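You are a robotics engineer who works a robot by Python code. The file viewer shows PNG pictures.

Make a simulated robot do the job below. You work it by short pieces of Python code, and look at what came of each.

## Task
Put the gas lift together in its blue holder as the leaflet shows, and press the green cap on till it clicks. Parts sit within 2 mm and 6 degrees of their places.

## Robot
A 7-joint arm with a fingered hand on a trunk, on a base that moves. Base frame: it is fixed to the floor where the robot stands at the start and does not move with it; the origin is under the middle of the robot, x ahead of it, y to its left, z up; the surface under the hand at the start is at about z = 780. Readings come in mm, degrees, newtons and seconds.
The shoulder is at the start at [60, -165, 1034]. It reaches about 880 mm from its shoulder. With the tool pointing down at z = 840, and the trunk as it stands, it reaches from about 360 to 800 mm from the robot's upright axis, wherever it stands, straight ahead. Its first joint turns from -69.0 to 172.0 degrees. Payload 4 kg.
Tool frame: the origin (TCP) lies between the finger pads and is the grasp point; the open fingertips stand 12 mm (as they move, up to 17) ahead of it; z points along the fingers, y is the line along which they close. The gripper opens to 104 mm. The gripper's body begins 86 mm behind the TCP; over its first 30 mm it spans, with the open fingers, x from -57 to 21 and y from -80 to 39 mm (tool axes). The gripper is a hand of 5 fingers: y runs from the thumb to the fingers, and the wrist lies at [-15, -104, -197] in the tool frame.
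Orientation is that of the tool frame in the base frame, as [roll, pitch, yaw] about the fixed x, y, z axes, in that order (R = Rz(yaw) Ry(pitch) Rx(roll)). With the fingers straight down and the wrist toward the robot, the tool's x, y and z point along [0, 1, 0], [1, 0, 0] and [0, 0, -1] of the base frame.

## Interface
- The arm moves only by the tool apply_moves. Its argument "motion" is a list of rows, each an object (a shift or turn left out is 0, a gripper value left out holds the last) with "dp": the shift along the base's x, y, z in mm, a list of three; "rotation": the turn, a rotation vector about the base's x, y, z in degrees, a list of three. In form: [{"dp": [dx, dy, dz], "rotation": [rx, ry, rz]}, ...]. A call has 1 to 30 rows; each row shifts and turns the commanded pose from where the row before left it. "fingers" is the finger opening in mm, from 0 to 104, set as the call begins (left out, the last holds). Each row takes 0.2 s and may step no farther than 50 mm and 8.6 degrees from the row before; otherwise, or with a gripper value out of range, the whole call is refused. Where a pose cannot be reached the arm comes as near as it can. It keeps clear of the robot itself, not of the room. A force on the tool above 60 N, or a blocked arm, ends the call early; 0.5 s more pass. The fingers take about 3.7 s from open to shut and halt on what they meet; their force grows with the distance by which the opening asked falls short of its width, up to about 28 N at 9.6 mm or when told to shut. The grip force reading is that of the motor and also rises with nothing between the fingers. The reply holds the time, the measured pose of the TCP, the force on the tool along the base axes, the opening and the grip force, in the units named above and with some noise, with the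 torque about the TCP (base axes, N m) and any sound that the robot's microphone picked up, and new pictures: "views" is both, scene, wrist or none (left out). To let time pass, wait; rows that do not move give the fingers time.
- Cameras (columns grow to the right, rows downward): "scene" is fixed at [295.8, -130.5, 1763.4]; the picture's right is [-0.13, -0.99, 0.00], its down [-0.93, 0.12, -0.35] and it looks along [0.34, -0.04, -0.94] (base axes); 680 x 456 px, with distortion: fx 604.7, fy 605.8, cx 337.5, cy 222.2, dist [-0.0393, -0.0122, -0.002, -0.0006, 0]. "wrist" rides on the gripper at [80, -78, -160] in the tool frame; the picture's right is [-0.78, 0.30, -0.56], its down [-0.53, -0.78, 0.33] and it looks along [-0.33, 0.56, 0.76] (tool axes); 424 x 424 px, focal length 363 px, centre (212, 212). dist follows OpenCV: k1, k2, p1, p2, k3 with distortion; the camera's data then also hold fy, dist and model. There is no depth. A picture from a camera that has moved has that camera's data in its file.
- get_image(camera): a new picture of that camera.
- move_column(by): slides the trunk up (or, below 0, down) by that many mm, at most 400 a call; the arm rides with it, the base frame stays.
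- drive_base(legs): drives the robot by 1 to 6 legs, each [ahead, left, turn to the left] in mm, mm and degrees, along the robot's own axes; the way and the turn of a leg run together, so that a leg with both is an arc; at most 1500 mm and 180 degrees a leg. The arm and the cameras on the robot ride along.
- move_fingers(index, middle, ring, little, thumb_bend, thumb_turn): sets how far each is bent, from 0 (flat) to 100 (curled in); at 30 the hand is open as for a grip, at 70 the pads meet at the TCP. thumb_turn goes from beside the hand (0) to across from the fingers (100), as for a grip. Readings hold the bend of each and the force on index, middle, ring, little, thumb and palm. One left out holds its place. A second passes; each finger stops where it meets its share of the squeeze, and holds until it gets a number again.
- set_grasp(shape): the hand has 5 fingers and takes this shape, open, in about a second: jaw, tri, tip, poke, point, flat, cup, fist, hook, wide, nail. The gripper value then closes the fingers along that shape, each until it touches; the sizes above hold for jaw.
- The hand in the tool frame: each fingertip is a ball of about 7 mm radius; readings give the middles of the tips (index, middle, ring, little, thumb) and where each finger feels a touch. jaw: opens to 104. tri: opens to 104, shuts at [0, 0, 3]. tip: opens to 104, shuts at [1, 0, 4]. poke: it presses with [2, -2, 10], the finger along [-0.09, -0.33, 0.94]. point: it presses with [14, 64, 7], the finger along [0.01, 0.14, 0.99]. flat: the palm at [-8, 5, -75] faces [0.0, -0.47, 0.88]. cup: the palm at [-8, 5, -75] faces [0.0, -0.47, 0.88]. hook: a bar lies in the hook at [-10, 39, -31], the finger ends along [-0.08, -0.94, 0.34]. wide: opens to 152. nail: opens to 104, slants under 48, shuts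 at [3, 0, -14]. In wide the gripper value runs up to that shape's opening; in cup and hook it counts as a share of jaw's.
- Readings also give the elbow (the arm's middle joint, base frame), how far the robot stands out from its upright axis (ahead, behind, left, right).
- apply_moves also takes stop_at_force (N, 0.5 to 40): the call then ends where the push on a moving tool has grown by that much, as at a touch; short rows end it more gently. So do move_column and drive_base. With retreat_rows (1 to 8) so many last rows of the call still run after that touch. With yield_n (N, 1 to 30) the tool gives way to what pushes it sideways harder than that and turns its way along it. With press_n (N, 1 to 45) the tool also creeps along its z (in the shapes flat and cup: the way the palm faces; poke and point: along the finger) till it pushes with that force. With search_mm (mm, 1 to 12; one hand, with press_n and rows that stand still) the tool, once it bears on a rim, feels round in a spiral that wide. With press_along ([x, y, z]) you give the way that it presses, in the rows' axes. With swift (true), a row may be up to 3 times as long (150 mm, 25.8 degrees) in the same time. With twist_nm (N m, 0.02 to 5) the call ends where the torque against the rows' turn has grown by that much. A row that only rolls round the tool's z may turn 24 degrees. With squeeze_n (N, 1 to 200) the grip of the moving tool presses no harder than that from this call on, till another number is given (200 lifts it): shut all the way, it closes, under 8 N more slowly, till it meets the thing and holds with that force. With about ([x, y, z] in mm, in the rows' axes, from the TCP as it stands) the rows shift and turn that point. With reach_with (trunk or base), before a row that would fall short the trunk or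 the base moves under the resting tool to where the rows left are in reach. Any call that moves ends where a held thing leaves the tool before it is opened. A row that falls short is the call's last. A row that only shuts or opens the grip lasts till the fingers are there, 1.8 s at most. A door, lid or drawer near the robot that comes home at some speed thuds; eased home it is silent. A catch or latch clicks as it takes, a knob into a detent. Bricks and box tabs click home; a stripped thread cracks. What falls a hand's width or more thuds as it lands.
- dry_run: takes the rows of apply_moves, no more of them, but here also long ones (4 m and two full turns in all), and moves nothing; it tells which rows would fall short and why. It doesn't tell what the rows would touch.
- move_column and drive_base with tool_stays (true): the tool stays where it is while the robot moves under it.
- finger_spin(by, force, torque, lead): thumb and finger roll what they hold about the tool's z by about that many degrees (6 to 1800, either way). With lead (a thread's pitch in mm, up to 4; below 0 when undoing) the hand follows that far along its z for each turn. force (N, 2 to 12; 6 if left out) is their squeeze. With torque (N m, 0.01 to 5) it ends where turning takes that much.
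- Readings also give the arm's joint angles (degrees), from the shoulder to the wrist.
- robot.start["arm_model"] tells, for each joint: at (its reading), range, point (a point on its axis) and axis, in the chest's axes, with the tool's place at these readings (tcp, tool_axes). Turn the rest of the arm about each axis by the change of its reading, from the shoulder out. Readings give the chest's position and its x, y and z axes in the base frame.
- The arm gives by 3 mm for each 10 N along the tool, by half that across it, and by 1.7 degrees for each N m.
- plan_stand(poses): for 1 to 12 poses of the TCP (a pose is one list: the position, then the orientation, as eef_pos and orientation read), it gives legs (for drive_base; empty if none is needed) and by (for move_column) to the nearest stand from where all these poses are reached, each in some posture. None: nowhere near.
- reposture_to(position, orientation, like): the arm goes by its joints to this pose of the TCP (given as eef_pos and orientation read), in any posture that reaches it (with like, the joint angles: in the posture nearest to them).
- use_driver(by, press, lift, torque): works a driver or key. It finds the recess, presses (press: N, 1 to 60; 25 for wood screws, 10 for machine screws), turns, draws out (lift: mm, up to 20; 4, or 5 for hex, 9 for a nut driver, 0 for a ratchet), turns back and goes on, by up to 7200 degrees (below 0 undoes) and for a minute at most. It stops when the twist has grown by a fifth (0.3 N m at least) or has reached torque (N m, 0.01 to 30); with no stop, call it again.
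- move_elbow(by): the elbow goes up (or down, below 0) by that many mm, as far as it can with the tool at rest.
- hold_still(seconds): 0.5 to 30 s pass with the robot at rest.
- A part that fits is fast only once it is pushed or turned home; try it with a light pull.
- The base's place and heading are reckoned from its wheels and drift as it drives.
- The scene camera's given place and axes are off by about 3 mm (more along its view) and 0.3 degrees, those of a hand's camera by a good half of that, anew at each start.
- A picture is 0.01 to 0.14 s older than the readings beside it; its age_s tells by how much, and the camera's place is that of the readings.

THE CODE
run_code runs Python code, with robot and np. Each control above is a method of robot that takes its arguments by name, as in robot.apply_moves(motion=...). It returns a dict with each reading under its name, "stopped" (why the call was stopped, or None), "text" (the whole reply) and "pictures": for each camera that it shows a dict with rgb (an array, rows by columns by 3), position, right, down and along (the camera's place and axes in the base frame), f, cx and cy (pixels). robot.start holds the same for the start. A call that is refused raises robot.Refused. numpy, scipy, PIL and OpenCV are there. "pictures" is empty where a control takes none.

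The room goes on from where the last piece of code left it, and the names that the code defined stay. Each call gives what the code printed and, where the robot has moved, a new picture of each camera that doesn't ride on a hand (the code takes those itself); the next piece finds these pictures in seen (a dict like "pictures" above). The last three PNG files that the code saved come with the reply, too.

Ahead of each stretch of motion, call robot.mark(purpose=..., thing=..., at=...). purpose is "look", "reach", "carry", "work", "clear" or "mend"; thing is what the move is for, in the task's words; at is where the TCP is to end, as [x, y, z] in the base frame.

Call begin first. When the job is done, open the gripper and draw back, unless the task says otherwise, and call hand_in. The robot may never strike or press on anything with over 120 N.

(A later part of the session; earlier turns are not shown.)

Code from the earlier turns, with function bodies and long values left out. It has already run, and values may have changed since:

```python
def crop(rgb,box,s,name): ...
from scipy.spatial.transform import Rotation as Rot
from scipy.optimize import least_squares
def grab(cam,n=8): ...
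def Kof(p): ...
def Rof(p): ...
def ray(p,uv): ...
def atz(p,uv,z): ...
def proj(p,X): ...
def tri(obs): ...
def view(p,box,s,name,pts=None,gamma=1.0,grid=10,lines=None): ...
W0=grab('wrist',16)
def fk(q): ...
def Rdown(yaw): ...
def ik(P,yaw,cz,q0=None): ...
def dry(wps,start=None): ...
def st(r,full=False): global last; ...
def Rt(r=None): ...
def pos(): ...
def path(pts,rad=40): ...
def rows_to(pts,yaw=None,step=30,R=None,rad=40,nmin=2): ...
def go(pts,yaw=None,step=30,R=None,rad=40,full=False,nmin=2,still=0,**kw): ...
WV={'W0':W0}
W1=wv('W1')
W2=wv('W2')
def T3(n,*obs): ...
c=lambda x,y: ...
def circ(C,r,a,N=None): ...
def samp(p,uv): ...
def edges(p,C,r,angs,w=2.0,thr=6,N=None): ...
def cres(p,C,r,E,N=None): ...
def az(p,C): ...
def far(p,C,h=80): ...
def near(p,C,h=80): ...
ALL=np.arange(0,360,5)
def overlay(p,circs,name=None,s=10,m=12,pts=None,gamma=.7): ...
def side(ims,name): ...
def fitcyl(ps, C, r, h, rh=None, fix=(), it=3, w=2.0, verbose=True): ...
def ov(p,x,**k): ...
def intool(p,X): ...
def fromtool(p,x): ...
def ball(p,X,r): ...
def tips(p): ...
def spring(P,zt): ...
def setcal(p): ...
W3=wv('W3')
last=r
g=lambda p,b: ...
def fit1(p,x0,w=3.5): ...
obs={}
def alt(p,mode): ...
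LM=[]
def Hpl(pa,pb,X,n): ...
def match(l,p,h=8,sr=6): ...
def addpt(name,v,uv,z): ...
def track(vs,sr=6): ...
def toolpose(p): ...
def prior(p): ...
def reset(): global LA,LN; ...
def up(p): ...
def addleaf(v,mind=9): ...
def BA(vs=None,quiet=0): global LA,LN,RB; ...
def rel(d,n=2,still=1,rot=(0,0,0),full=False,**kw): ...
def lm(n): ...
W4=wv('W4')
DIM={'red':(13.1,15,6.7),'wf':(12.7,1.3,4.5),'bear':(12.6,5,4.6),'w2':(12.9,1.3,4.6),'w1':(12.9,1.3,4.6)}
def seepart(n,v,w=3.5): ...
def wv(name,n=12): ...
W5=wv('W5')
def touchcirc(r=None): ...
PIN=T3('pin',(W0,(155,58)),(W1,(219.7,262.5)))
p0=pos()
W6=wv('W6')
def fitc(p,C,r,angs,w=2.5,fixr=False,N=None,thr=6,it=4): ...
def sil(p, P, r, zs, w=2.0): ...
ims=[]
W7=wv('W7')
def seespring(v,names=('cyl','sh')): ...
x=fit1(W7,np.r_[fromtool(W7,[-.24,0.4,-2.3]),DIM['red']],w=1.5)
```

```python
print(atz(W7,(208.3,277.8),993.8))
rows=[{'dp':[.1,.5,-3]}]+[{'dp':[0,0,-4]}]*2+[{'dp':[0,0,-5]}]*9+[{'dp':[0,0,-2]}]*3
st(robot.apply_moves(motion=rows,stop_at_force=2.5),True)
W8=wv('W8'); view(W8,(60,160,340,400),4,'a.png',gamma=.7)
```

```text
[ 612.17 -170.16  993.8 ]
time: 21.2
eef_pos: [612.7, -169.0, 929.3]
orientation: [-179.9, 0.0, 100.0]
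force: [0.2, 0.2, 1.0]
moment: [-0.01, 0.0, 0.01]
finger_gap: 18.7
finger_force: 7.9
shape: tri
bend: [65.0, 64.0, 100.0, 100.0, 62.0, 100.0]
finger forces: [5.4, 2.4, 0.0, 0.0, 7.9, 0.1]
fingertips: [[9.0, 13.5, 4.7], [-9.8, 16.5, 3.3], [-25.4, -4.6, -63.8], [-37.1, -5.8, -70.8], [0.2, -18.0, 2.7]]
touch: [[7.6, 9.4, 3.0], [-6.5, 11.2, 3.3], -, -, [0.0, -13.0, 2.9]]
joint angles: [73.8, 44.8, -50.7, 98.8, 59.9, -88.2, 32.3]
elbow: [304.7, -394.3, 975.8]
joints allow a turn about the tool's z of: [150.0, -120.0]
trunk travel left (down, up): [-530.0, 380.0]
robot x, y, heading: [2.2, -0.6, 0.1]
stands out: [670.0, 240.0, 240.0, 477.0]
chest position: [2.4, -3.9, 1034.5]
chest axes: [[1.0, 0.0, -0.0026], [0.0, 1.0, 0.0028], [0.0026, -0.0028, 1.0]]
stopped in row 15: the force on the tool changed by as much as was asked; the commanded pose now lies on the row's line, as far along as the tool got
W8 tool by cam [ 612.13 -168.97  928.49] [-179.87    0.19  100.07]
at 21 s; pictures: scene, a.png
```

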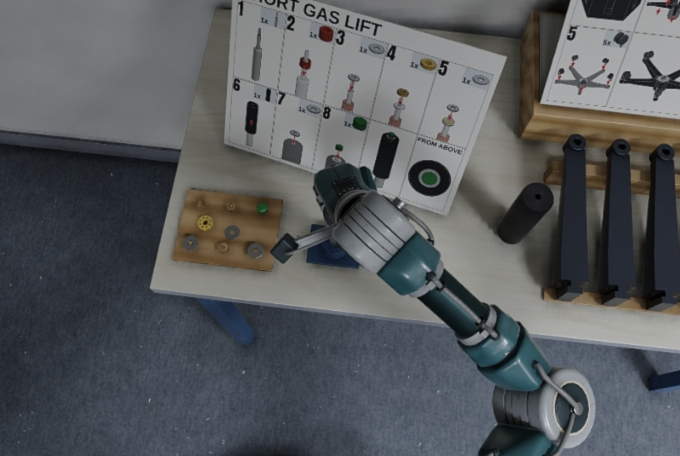

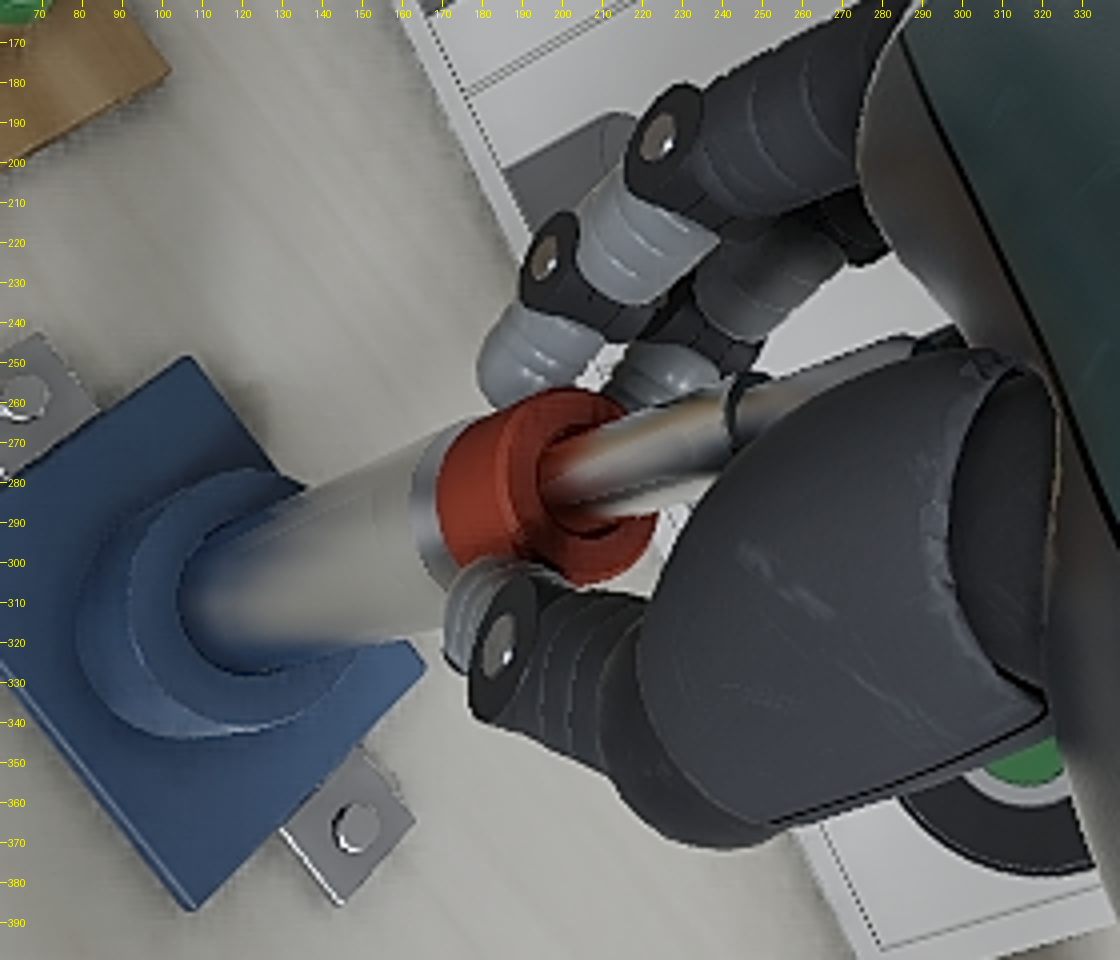

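```python
robot.mark(purpose='clear',thing='red buffer',at=[612,-169,1015])
st(robot.apply_moves(motion=[{'dp':[0,0,0]}],fingers=36))
lm('red')['gone']=True
robot.mark(purpose='reach',thing='first washer',at=[615,-35,803])
p0=pos()
go([[p0[0],p0[1],1040],[613,-55,1010],[614.8,-35,822]],yaw=100,step=32,rad=32,still=1)
W9=wv('W9')
track(['W9']); xs=[seepart(n,'W9',4) for n in ['w2','wf','bear']]; BA(quiet=1)
print('w2 in tool',intool(W9,lm('w2')['X']))
view(W9,(0,0,424,424),2.4,'a.png',gamma=.7,grid=20,pts=np.vstack([tips(W9)]+[proj(W9,circ(lm(n)['X'],DIM[n][0],ALL)) for n in ['w2','wf','bear']]))
side([ov(W9,x,s=6) for x in xs],'b.png')
```

```text
t 23.0 pos [611.8, -167.6, 928.5] ori [-179.9, 0.0, 100.0] F [0.7, 1.1, 0.5] gap 35.0 ff [0.1, 0.1, 0.0, 0.1, 0.1, 0.0] stop None
   > mean force: [0.03, -0.04, 0.32]
   > joints allow a turn about the tool's z of: [150.0, -120.0]
t 26.8 pos [615.2, -35.4, 821.6] ori [-179.9, 0.0, 100.0] F [0.3, 0.0, 0.4] gap 35.0 ff [0.0, 0.0, 0.0, 0.0, 0.1, 0.0] stop None
   > joints allow a turn about the tool's z of: [140.0, -140.0]
W9 tool by cam [615.06 -36.86 821.34] [179.94   0.25 100.13]
{'W9': 9}
w2 W9 [614.84 -36.19 800.75  12.87   1.3    4.6 ]
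wf W9 [656.45   1.85 789.03  12.62   1.3    4.5 ]
bear W9 [678.87  46.15 791.94  12.94   5.     4.6 ]
W9 [-0.1   0.03 -0.07 -0.03 -0.01  0.09] tool-eef [-0.37 -1.42 -0.4 ]
mount [-0.05  0.07  0.11] res px 0.018 0.11
{'p1': [657.7, -134.7, 780.1], 'p2': [589.8, -118.0, 779.6], 'p3': [568.6, -204.5, 780.8], 't1': [639.7, -107.9, 779.2], 't2': [615.1, -103.0, 784.0], 't3': [584.6, -229.1, 783.1], 'bc2': [708.6, -89.1, 781.8], 'red': [700.5, -1.0, 815.3], 'wf': [656.2, 2.0, 789.0], 'bear': [678.6, 46.1, 792.1], 'w2': [614.6, -36.1, 800.7], 'cyl': [612.2, -170.0, 913.7], 'sh': [612.4, -170.2, 968.8]}
w2 in tool [ 0.78 -0.15 20.54]
at 27 s; pictures: scene, a.png, b.png
```

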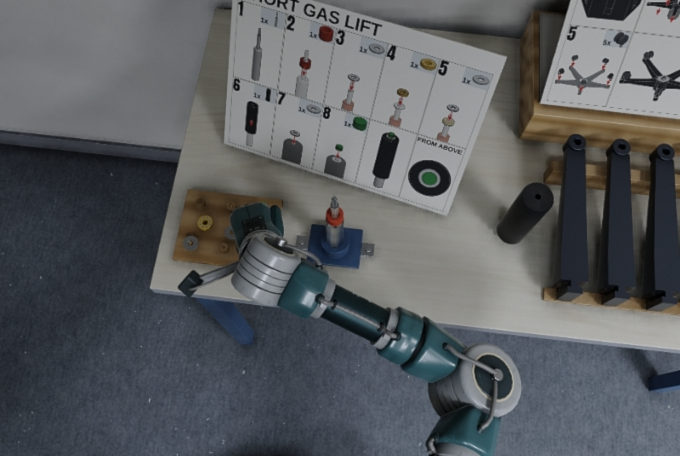

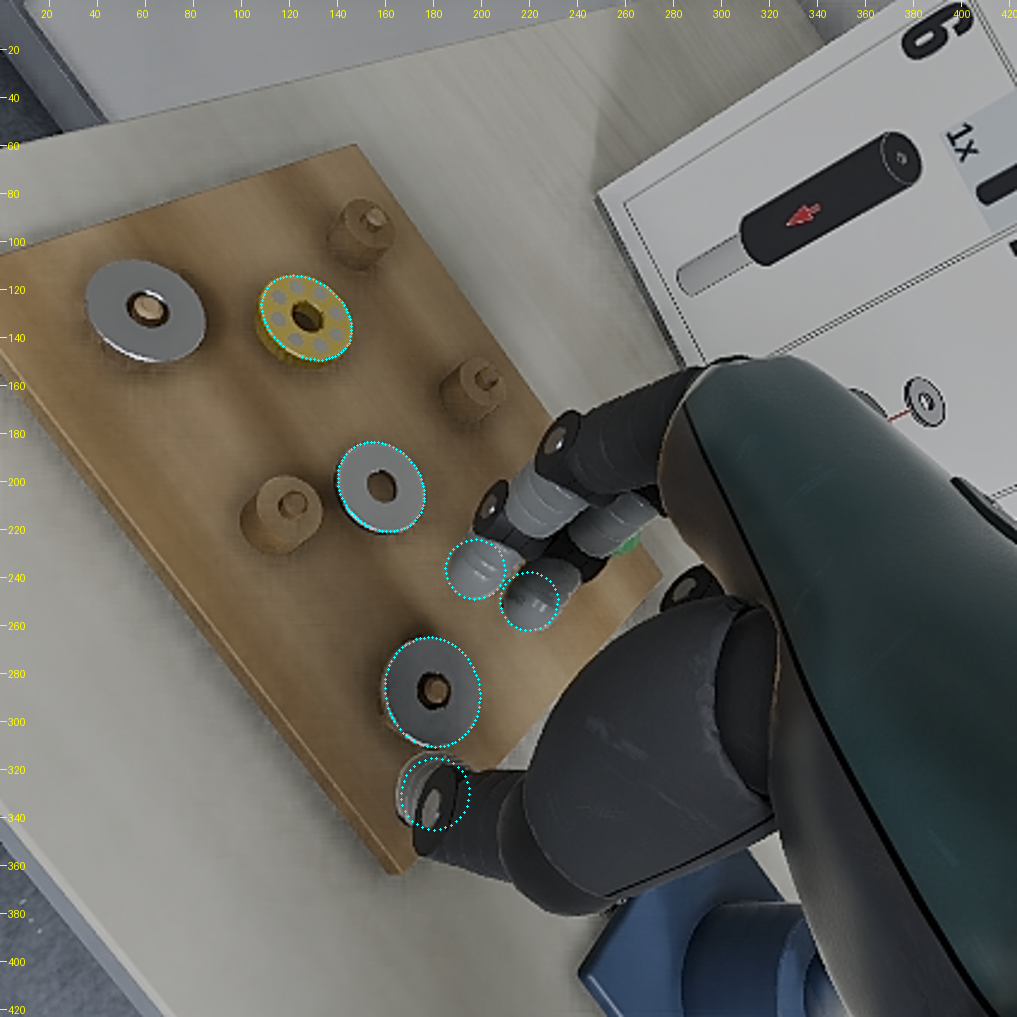

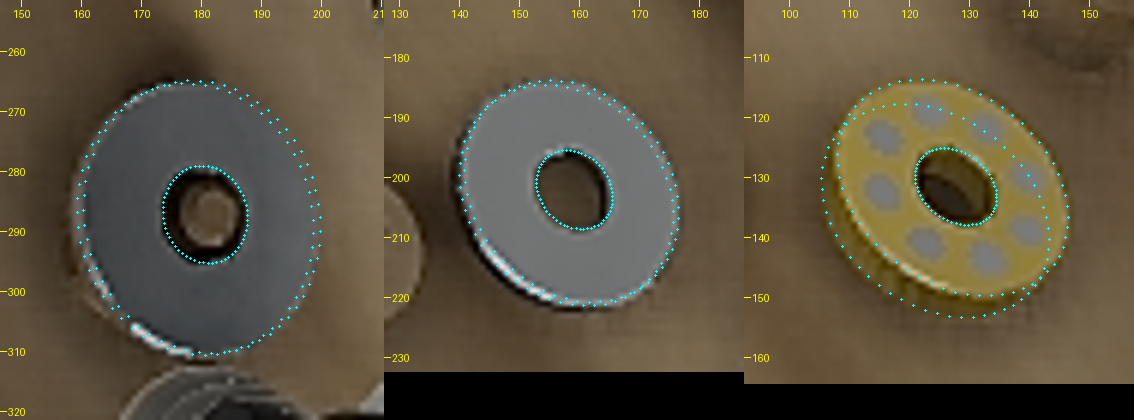

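```python
X=atz(W9,c(147,308),800.7); LM.append(dict(ref=None,X=X,obs={},leaf=False,name='w1'))
x=seepart('w1','W9')
xf=fitcyl([W2,W3,W4,W9],lm('wf')['X'],12.9,2.2,4.6)
xb=fitcyl([W2,W3,W4,W9],lm('bear')['X'],12.9,5,4.6)
posts={}
posts['A']=T3('postA peg top',(W9,c(375,216)),(W4,(130.8,202.8)),(W2,(93,208.5)))
posts['B']=T3('postB peg top',(W9,c(294,503)),(W4,(80.8,391.8)),(W2,(52.5,333)))
print(atz(W9,c(488,378),802))
print(fitc(W9,np.r_[posts['B'][:2],798.3],9,ALL)[:2],fitc(W2,np.r_[posts['B'][:2],798.3],9,ALL)[:2])
T3('board corner',(W9,c(356,144)),(W2,c(219,410)),(W1,c(48,207)))
print(last['fingertips'])
side([ov(W9,x,s=6),ov(W9,xf,s=6),overlay(W9,[(np.r_[posts['B'][:2],798.3],9),(np.r_[posts['B'][:2],786.3],9),(posts['B'],3)],s=6)],'b.png')
```

```text
w1 W9 [641.54  70.52 800.7   12.77   1.3    4.6 ]
top [656.19   1.94 788.76] r 12.89 h 0.28 hole r 4.49 res 0.21
top [678.49  46.07 792.34] r 12.7 h 5.54 hole r 4.57 res 0.19
postA peg top [713.74  52.16 802.36] [ 0.45  0.33  0.16  0.05 -0.54 -0.28]
postB peg top [628.29  17.   801.2 ] [ 0.98  0.31 -0.68 -0.3  -0.43  0.  ]
[699.46  -0.79 802.  ]
(array([627.93,  17.17, 798.3 ]), np.float64(8.058065099454396)) (array([628.  ,  17.15, 798.3 ]), np.float64(8.049480166551279))
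board corner [748.41  74.55 785.26] [ 0.    0.15  0.39 -0.22 -0.3   0.05]
[[9.0, 24.7, 4.5], [-6.9, 25.0, 3.9], [-25.2, -6.9, -55.8], [-35.4, -8.0, -62.6], [-0.2, -26.7, 3.0]]
at 27 s; pictures: b.png
```

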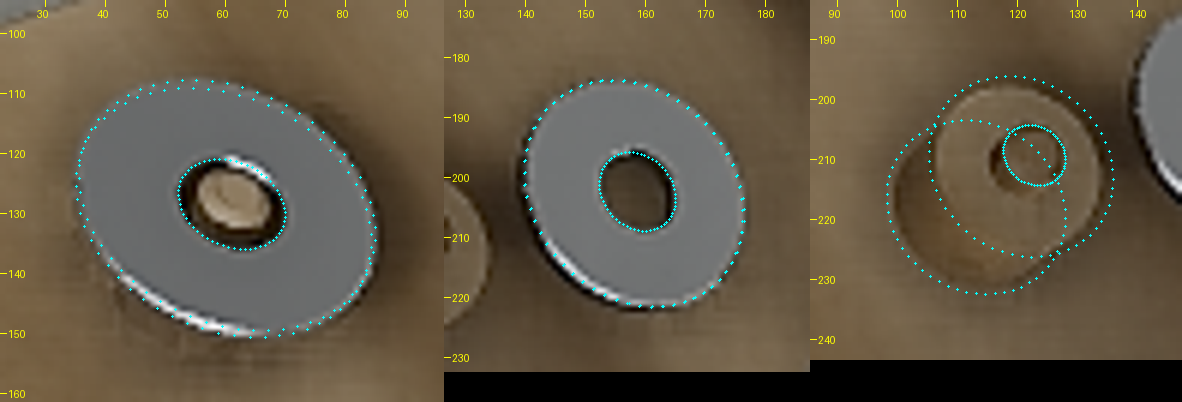

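```python
def toward(p,X,want): 
    t,R=toolpose(p); return R@(intool(p,X)-np.array(want))
d=toward(W9,lm('w2')['X'],[0,.2,2.6]); print(d)
rel(d,n=3,stop_at_force=3)
W10=wv('W10'); track(['W10']); xs=[seepart(n,'W10',3) for n in ['w2','wf','bear','w1']]; BA(quiet=1)
print('w2 in tool',intool(W10,lm('w2')['X']))
view(W10,(140,210,260,350),7,'a.png',gamma=.7,pts=np.vstack([tips(W10)]+[proj(W10,circ(lm(n)['X'],DIM[n][0],ALL)) for n in ['w2']]))
```

```text
[ -0.45   0.65 -17.94]
t 28.0 pos [614.7, -34.3, 804.6] ori [-179.9, 0.0, 100.0] F [1.0, -0.2, -0.3] gap 35.0 ff [0.1, 0.0, 0.1, 0.0, 0.1, 0.0] stop None
   > joints allow a turn about the tool's z of: [140.0, -140.0]
W10 tool by cam [614.29 -36.01 804.86] [-179.94    0.17  100.05]
{'W10': 9}
w2 W10 [614.94 -36.86 800.65  12.82   1.3    4.6 ]
wf W10 [656.65   1.31 788.99  12.61   1.3    4.5 ]
bear W10 [678.99  45.73 792.14  12.93   5.     4.6 ]
w1 W10 [642.07  70.13 800.7   12.79   1.3    4.6 ]
W10 [-0.14  0.4  -0.33  0.02  0.01  0.02] tool-eef [-0.48 -1.28 -0.04]
mount [-0.05  0.07  0.09] res px 0.019 0.12
{'p1': [657.8, -134.7, 780.0], 'p2': [590.0, -118.0, 779.0], 'p3': [568.7, -204.6, 780.5], 't1': [639.8, -107.9, 779.0], 't2': [615.2, -103.0, 783.9], 't3': [584.7, -229.2, 782.9], 'bc2': [708.7, -89.1, 781.7], 'red': [700.4, -1.1, 815.5], 'wf': [656.1, 2.0, 789.3], 'bear': [678.4, 46.0, 792.5], 'w2': [614.5, -36.2, 801.0], 'cyl': [612.3, -170.1, 913.6], 'sh': [612.5, -170.2, 968.6], 'w1': [640.1, 69.9, 803.1]}
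w2 in tool [-0.62  0.21  3.59]
at 28 s; pictures: scene, a.png
```

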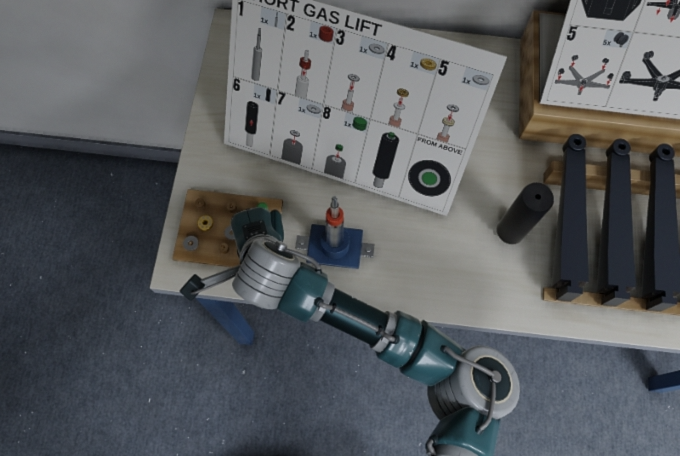

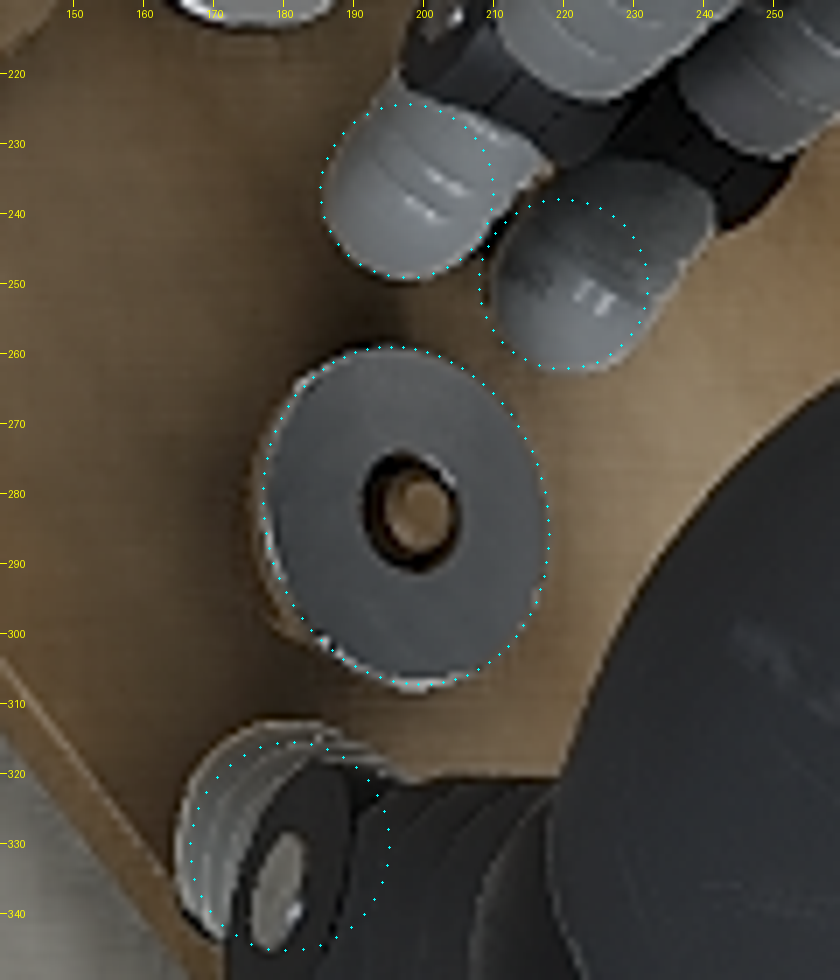

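```python
st(robot.apply_moves(motion=[{'dp':[0.05,-.3,-1.2]},{'dp':[0,0,0]},{'dp':[0,0,0]},{'dp':[0,0,0]},{'dp':[0,0,0]},{'dp':[0,0,0]}],fingers=0,squeeze_n=8),True)
W11=wv('W11')
view(W11,(140,210,260,350),7,'a.png',gamma=.7,pts=np.vstack([tips(W11)]+[proj(W11,circ(lm(n)['X'],DIM[n][0],ALL)) for n in ['w2']]))
print(touchcirc())
```

```text
time: 29.6
eef_pos: [612.1, -35.2, 803.5]
orientation: [-179.9, 0.0, 100.1]
force: [-3.3, -0.5, 1.6]
mean force: [-1.2, -0.19, -0.1]
moment: [0.01, 0.02, 0.02]
finger_gap: 16.1
finger_force: 8.7
shape: tri
bend: [67.0, 67.0, 99.0, 100.0, 64.0, 100.0]
finger forces: [1.2, 0.1, 0.0, 0.0, 5.0, 0.0]
fingertips: [[8.1, 11.4, 3.3], [-9.2, 12.7, 2.3], [-24.9, -6.1, -62.3], [-35.7, -7.8, -66.1], [-0.1, -11.8, 2.2]]
touch: [[5.3, 6.8, 3.3], -, -, -, [-0.6, -7.2, 3.1]]
joint angles: [65.5, 30.7, -62.6, 98.2, 42.8, -81.4, 47.5]
elbow: [336.6, -320.1, 920.3]
joints allow a turn about the tool's z of: [140.0, -140.0]
trunk travel left (down, up): [-530.0, 380.0]
robot x, y, heading: [2.1, -0.6, 0.1]
stands out: [669.0, 240.0, 240.0, 402.0]
chest position: [3.1, -2.2, 1035.8]
chest axes: [[1.0, -0.0001, -0.0023], [0.0001, 1.0, 0.0021], [0.0023, -0.0021, 1.0]]
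W11 tool by cam [612.5  -38.24 802.7 ] [179.95   0.17 100.06]
(array([12.45, -4.46]), np.float64(13.33954841267852), array([3.3, 3.1]))
at 30 s; pictures: scene, a.png
```

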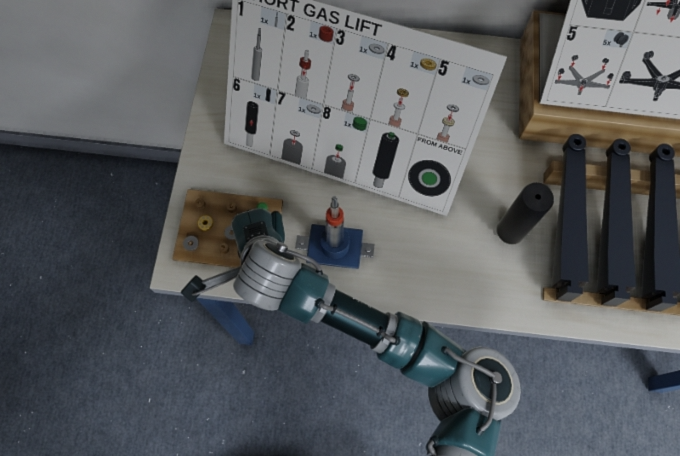

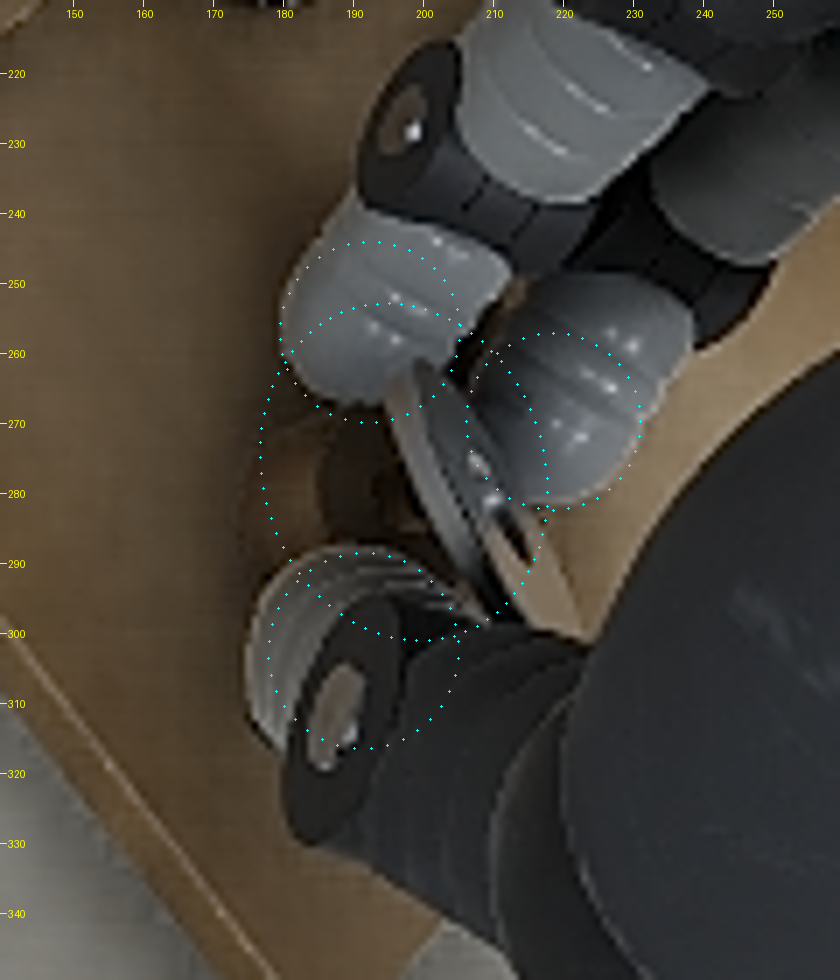

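```python
W12=wv('W12'); S1=grab('scene',12)
view(W12,(160,230,250,330),11,'a.png',gamma=.55)
view(S1,(215,195,295,275),10,'b.png',gamma=.7)
```

```text
W12 tool by cam [612.5  -38.24 802.7 ] [179.95   0.17 100.06]
at 30 s; pictures: a.png, b.png
```

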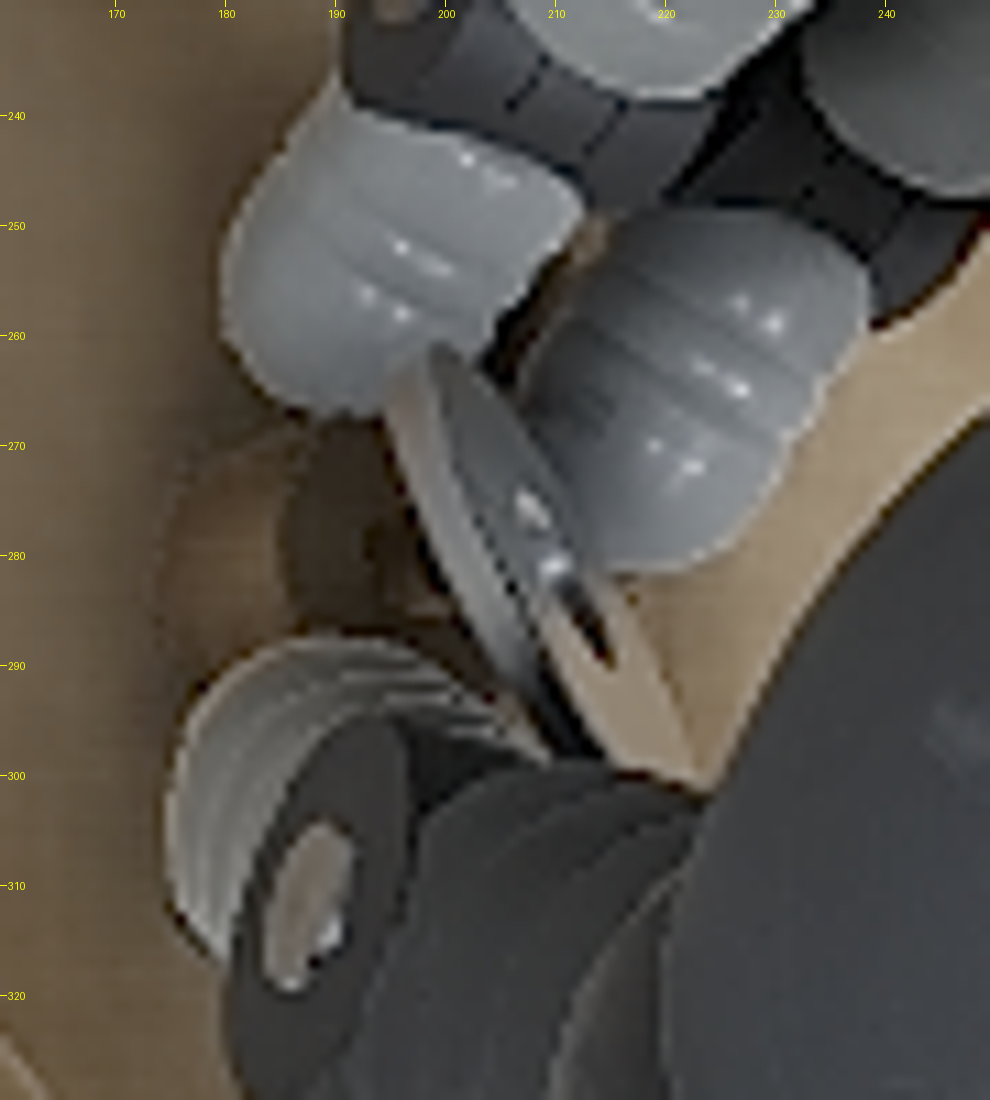

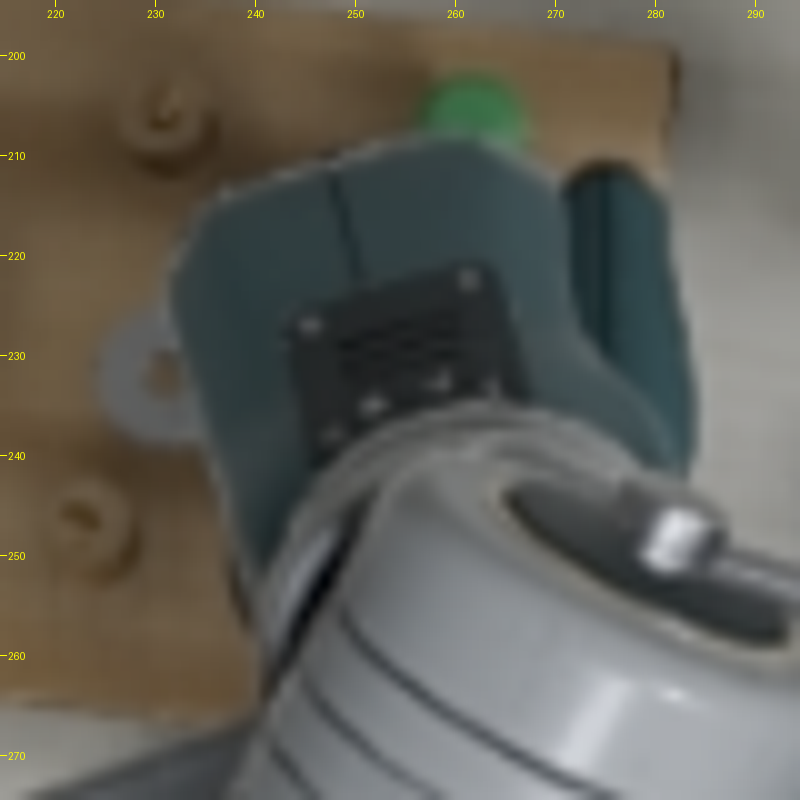

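```python
robot.mark(purpose='mend',thing='first washer',at=[615,-35,804])
st(robot.apply_moves(motion=[{'dp':[0,0,0]}]*2,fingers=21),True)
W13=wv('W13')
view(W13,(160,230,250,330),10,'a.png',gamma=.55,pts=proj(W13,circ(lm('w2')['X'],13,ALL)))
```

```text
time: 30.8
eef_pos: [613.1, -35.6, 803.9]
orientation: [-179.9, 0.0, 100.0]
force: [-1.4, -0.5, 0.0]
mean force: [-1.46, -0.23, 0.61]
moment: [0.02, 0.0, 0.02]
finger_gap: 20.5
finger_force: 0.0
shape: tri
bend: [65.0, 66.0, 99.0, 100.0, 62.0, 100.0]
finger forces: [0.0, 0.0, 0.0, 0.0, 0.4, 0.0]
fingertips: [[8.2, 14.6, 2.7], [-8.9, 13.4, 1.5], [-25.4, -7.1, -61.5], [-36.7, -7.0, -67.3], [-0.9, -14.6, 1.9]]
touch: [-, -, -, -, [0.4, -8.1, 1.3]]
joint angles: [65.5, 30.6, -62.6, 98.2, 42.7, -81.4, 47.5]
elbow: [336.6, -320.1, 920.3]
joints allow a turn about the tool's z of: [140.0, -140.0]
trunk travel left (down, up): [-530.0, 380.0]
robot x, y, heading: [2.3, -0.6, 0.1]
stands out: [671.0, 240.0, 240.0, 401.0]
chest position: [3.1, -1.5, 1035.5]
chest axes: [[1.0, 0.0001, -0.0029], [-0.0001, 1.0, 0.002], [0.0029, -0.002, 1.0]]
W13 tool by cam [614.67 -34.56 801.9 ] [179.94   0.15 100.01]
at 31 s; pictures: scene, a.png
```

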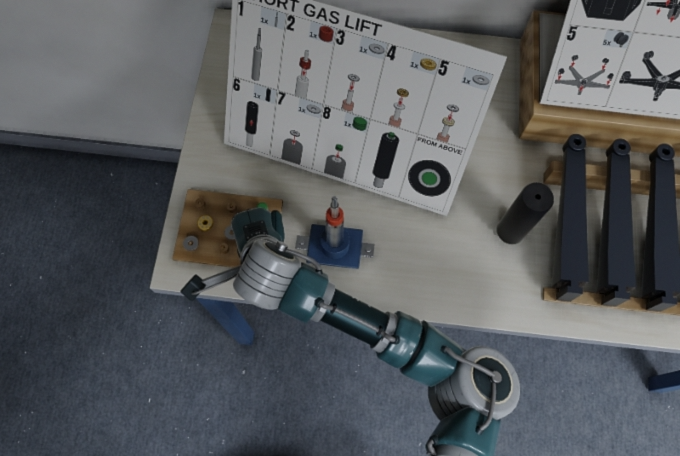

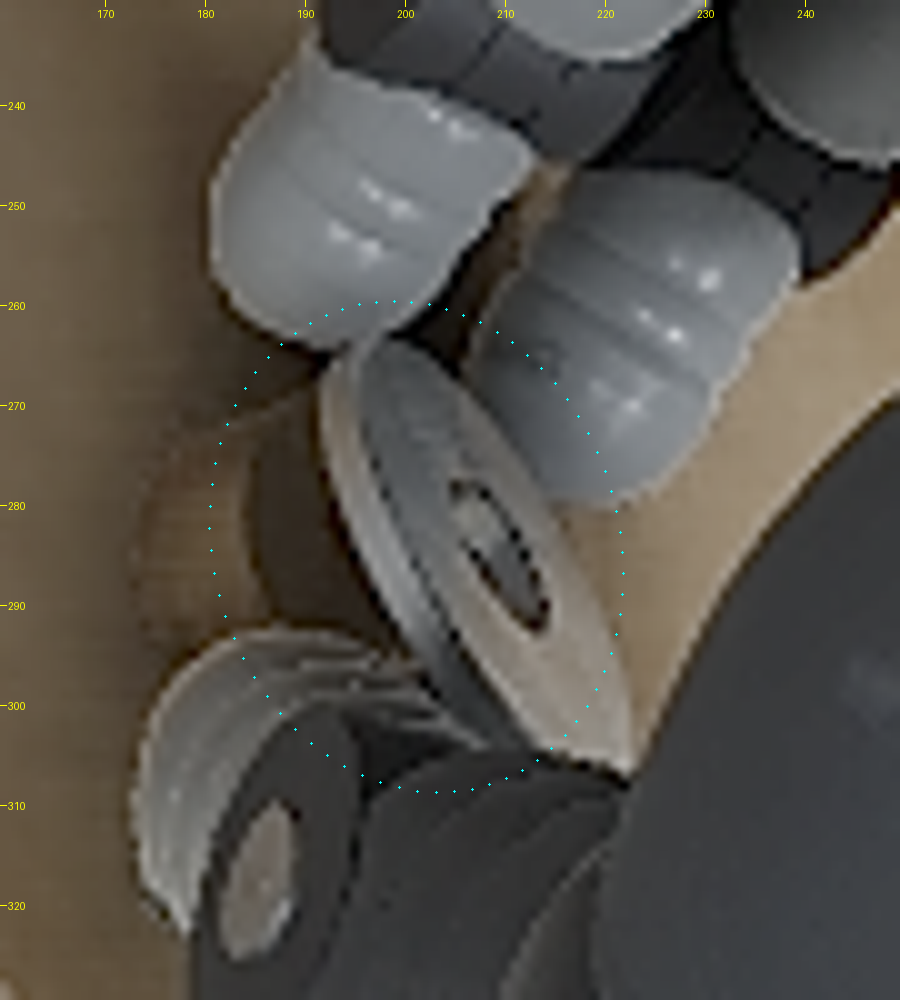

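```python
st(robot.apply_moves(motion=[{'dp':[0,0,0]}]*3,fingers=25),True)
W14=wv('W14')
view(W14,(160,230,250,330),10,'a.png',gamma=.55,pts=proj(W14,circ(lm('w2')['X'],13,ALL)))
```

```text
time: 32.1
eef_pos: [613.1, -35.7, 803.9]
orientation: [-179.9, 0.0, 100.0]
force: [-1.3, 0.1, 0.2]
mean force: [-0.05, -0.04, 0.02]
moment: [-0.02, 0.0, 0.02]
finger_gap: 23.7
finger_force: 0.0
shape: tri
bend: [60.0, 60.0, 96.0, 96.0, 61.0, 100.0]
finger forces: [0.0, 0.1, 0.0, 0.1, 0.0, 0.0]
fingertips: [[8.7, 18.4, 3.7], [-8.3, 20.5, 3.8], [-24.3, -6.8, -57.0], [-36.0, -7.4, -62.5], [0.0, -19.9, 2.9]]
joint angles: [65.5, 30.6, -62.6, 98.2, 42.7, -81.4, 47.5]
elbow: [336.6, -320.1, 920.3]
joints allow a turn about the tool's z of: [140.0, -140.0]
trunk travel left (down, up): [-530.0, 380.0]
robot x, y, heading: [2.2, -0.6, 0.1]
stands out: [674.0, 240.0, 240.0, 402.0]
chest position: [3.1, -1.5, 1035.5]
chest axes: [[1.0, 0.0, -0.003], [0.0, 1.0, 0.002], [0.003, -0.002, 1.0]]
W14 tool by cam [614.65 -34.68 801.89] [179.94   0.15 100.  ]
at 32 s; pictures: scene, a.png
```

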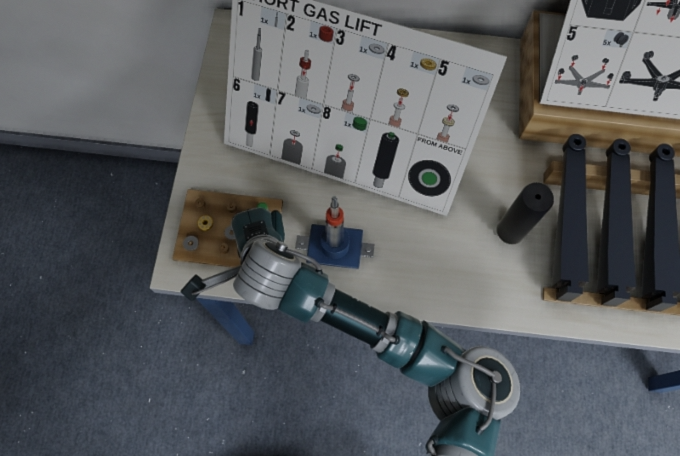

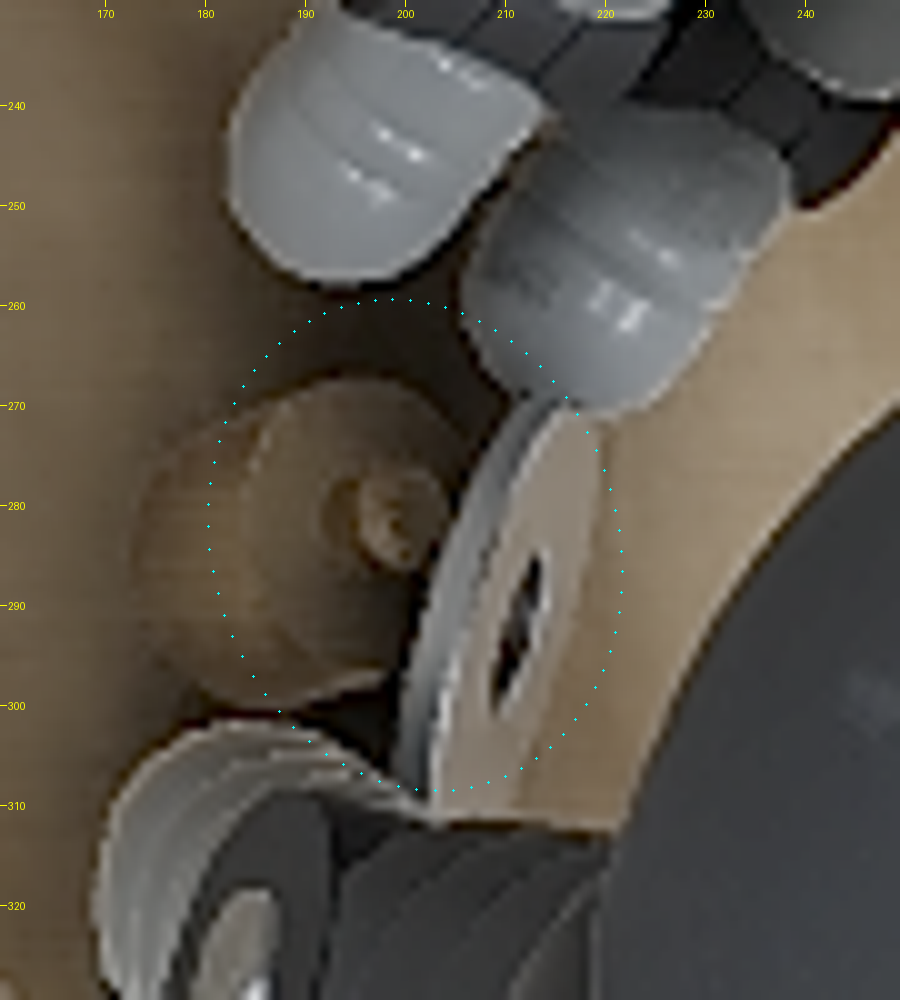

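```python
lm('w2')['gone']=True
for v in ['W11','W14']:
    track([v]); xs=[seepart(n,v,5) for n in ['wf','bear','w1']]
BA(quiet=2)
print('old washer top in tool at W11',intool(W11,lm('w2')['X']))
rel([0,0,22],n=3,still=0,fingers=34)
st(robot.set_grasp(shape='nail'),True)
W15=wv('W15')
view(W15,(0,0,424,424),2.4,'a.png',gamma=.7,grid=20,pts=tips(W15))
```

```text
{'W11': 8}
wf W11 [655.98   0.14 789.29  12.58   1.3    4.5 ]
bear W11 [678.21  44.27 792.49  12.96   5.     4.6 ]
w1 W11 [639.87  68.08 803.09  12.56   1.3    4.6 ]
{'W14': 8}
wf W14 [655.94   3.54 789.29  12.51   1.3    4.5 ]
bear W14 [678.08  47.49 792.49  12.71   5.     4.6 ]
w1 W14 [640.05  71.18 803.09  12.44   1.3    4.6 ]
W11 [ 0.41  1.41 -0.07  0.03 -0.09 -0.02] tool-eef [ 0.77 -1.37 -1.  ]
W14 [-0.45 -1.29  0.4   0.01  0.09 -0.04] tool-eef [ 1.29 -0.5  -1.41]
mount [-0.04  0.08  0.08] res px 0.02 0.11
{'p1': [657.9, -134.8, 779.9], 'p2': [590.1, -118.1, 778.9], 'p3': [568.8, -204.7, 780.5], 't1': [639.8, -108.0, 778.9], 't2': [615.3, -103.0, 783.8], 't3': [584.7, -229.2, 782.9], 'bc2': [708.7, -89.2, 781.6], 'red': [700.5, -1.1, 815.4], 'wf': [656.1, 1.9, 789.3], 'bear': [678.4, 46.0, 792.4], 'w2': [614.6, -36.2, 800.9], 'cyl': [612.4, -170.1, 913.5], 'sh': [612.5, -170.3, 968.6], 'w1': [640.5, 70.0, 802.4]}
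old washer top in tool at W11 [0.05 1.73 1.59]
t 33.2 pos [613.7, -35.9, 825.2] ori [180.0, 0.0, 100.0] F [-0.6, 0.3, -1.2] gap 32.7 ff [0.1, 0.0, 0.0, 0.0, 0.1, 0.0] stop None
   > joints allow a turn about the tool's z of: [140.0, -140.0]
time: 34.1
eef_pos: [613.7, -35.8, 825.5]
orientation: [180.0, 0.0, 100.0]
force: [0.8, 0.8, -0.4]
moment: [0.01, 0.01, -0.03]
finger_gap: 98.4
finger_force: 0.1
shape: nail
bend: [31.0, 91.0, 95.0, 96.0, 30.0, 97.0]
finger forces: [0.0, 0.0, 0.0, 0.0, 0.0, 0.0]
fingertips: [[0.2, 57.7, 2.9], [-8.8, -5.4, -43.3], [-24.2, -7.2, -56.0], [-36.0, -7.4, -62.5], [-0.4, -59.0, 1.5]]
joint angles: [67.4, 30.4, -61.4, 98.4, 44.4, -83.7, 46.9]
elbow: [344.4, -321.9, 930.6]
trunk travel left (down, up): [-530.0, 380.0]
robot x, y, heading: [2.2, -0.6, 0.1]
stands out: [680.0, 240.0, 240.0, 400.0]
chest position: [3.1, -1.5, 1035.5]
chest axes: [[1.0, 0.0, -0.003], [0.0, 1.0, 0.002], [0.003, -0.002, 1.0]]
W15 tool by cam [613.66 -36.5  824.96] [-179.99    0.19  100.14]
at 34 s; pictures: scene, a.png
```

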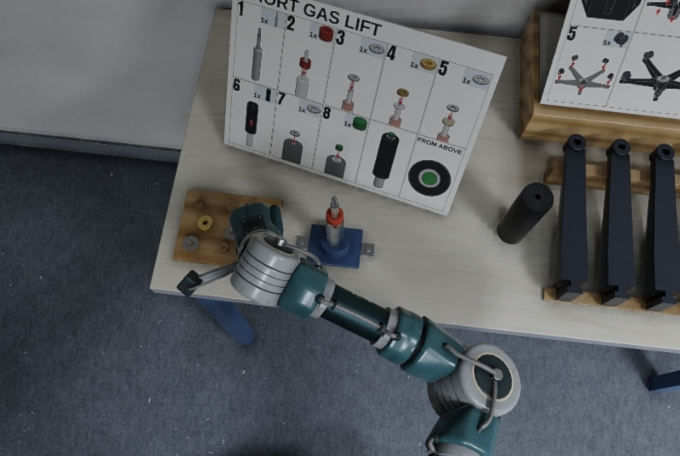

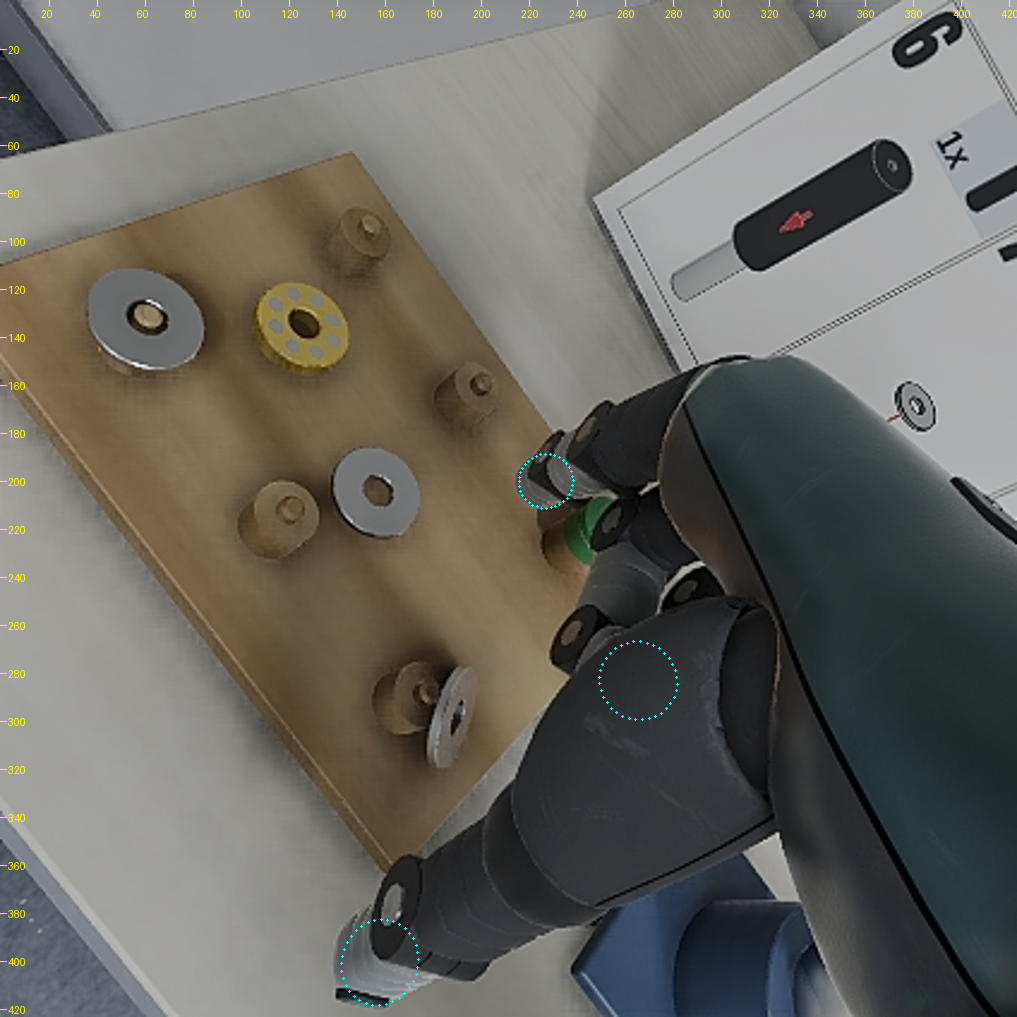

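```python
track(['W15']); xs=[seepart(n,'W15',4) for n in ['wf','bear','w1']]; BA(quiet=1)
im=view(W15,(145,260,215,335),12,'a.png',gamma=.6)
X=T3('lean',(W14,(211,292.5)),(W15,c(457.5,718)))
CAP=T3('cap',(W0,(27.6,59.5)),(W1,c(190,443)),(W2,(182,318)),(W6,c(99,459)))
```

```text
{'W15': 9}
wf W15 [655.32   1.97 789.27  12.51   1.3    4.5 ]
bear W15 [677.46  46.17 792.38  12.84   5.     4.6 ]
w1 W15 [639.7   70.02 802.43  12.65   1.3    4.6 ]
W15 [ 0.37 -0.02  0.1   0.02  0.06  0.06] tool-eef [ 0.44 -0.79 -0.35]
mount [-0.05  0.07  0.08] res px 0.021 0.12
{'p1': [657.8, -134.8, 779.9], 'p2': [590.0, -118.1, 778.9], 'p3': [568.7, -204.7, 780.4], 't1': [639.8, -108.0, 778.9], 't2': [615.2, -103.1, 783.7], 't3': [584.7, -229.3, 782.9], 'bc2': [708.7, -89.2, 781.6], 'red': [700.4, -1.1, 815.4], 'wf': [656.1, 1.9, 789.2], 'bear': [678.4, 46.0, 792.3], 'w2': [614.5, -36.2, 800.9], 'cyl': [612.3, -170.1, 913.5], 'sh': [612.5, -170.3, 968.5], 'w1': [640.7, 70.1, 802.0]}
lean [617.89 -48.69 793.57] [ 0.1   0.38 -0.09 -0.35]
cap [687.82 -54.03 807.66] [-0.34  0.1   0.18 -0.32 -0.38  0.6   0.54 -0.14]
at 34 s; pictures: a.png
```

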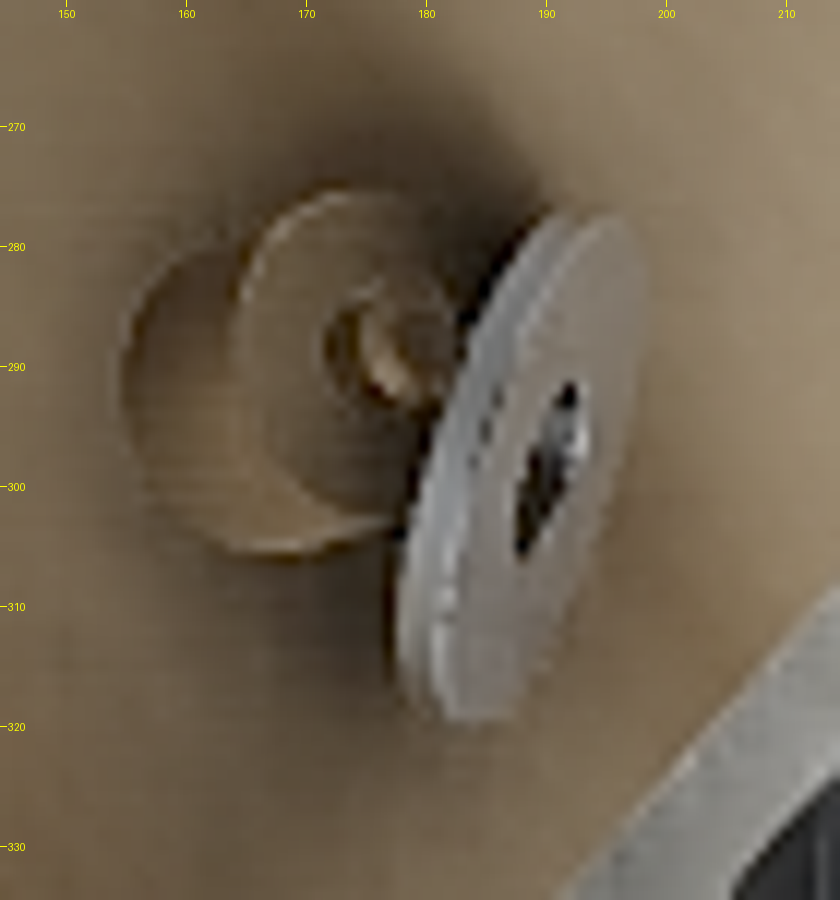

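```python
E15=np.array([(195.5,277.3),(197.8,280),(198.5,285),(197.7,292),(195.6,301),(193,309),(189.5,316),(185,319.6),(182,318),(181.2,313),(182.3,304),(184.8,295),(188,286.5),(192,279.8)])
E14=np.array([(219.5,274),(219.6,282),(218,292),(215,302),(211.5,310),(203.5,308),(205,297),(208.5,286),(212.5,276),(216.5,270.5)])
def f(x): return np.r_[cres(W15,x[:3],12.7,E15,x[3:]),cres(W14,x[:3],12.7,E14,x[3:]),(x[2]-(786.3+12.8*np.sin(np.radians(np.hypot(*x[3:])))+2.7*np.cos(np.radians(np.hypot(*x[3:])))))*1]
s=least_squares(f,[615,-46,797,45,0],diff_step=1e-5,x_scale=[1,1,1,3,3]) if False else least_squares(f,[615,-46,797,45,-3.])
print(s.x,s.fun); N=Rot.from_rotvec(np.r_[np.radians(s.x[3:]),0]).apply([0,0,1]); print(N,np.degrees(np.arctan2(N[1],N[0])))
LEAN=s.x.copy()
side([overlay(W,[(s.x[:3],12.7,s.x[3:]),(s.x[:3]-3*N,12.7,s.x[3:]),(s.x[:3],4.6,s.x[3:])],s=9) for W in (W14,W15)],'a.png')
```

```text
[615.93 -47.35 797.7   46.97   5.7 ] [-0.32  0.18  0.08  0.23  0.24 -0.04 -0.24  0.27 -0.21 -0.29 -0.11  0.09 -0.04 -0.16  0.12 -0.11 -0.29 -0.23 -0.12 -0.02 -0.03  0.45  0.26 -0.05  0.17]
[ 0.09 -0.73  0.68] -83.08165833228547
at 34 s; pictures: a.png
```

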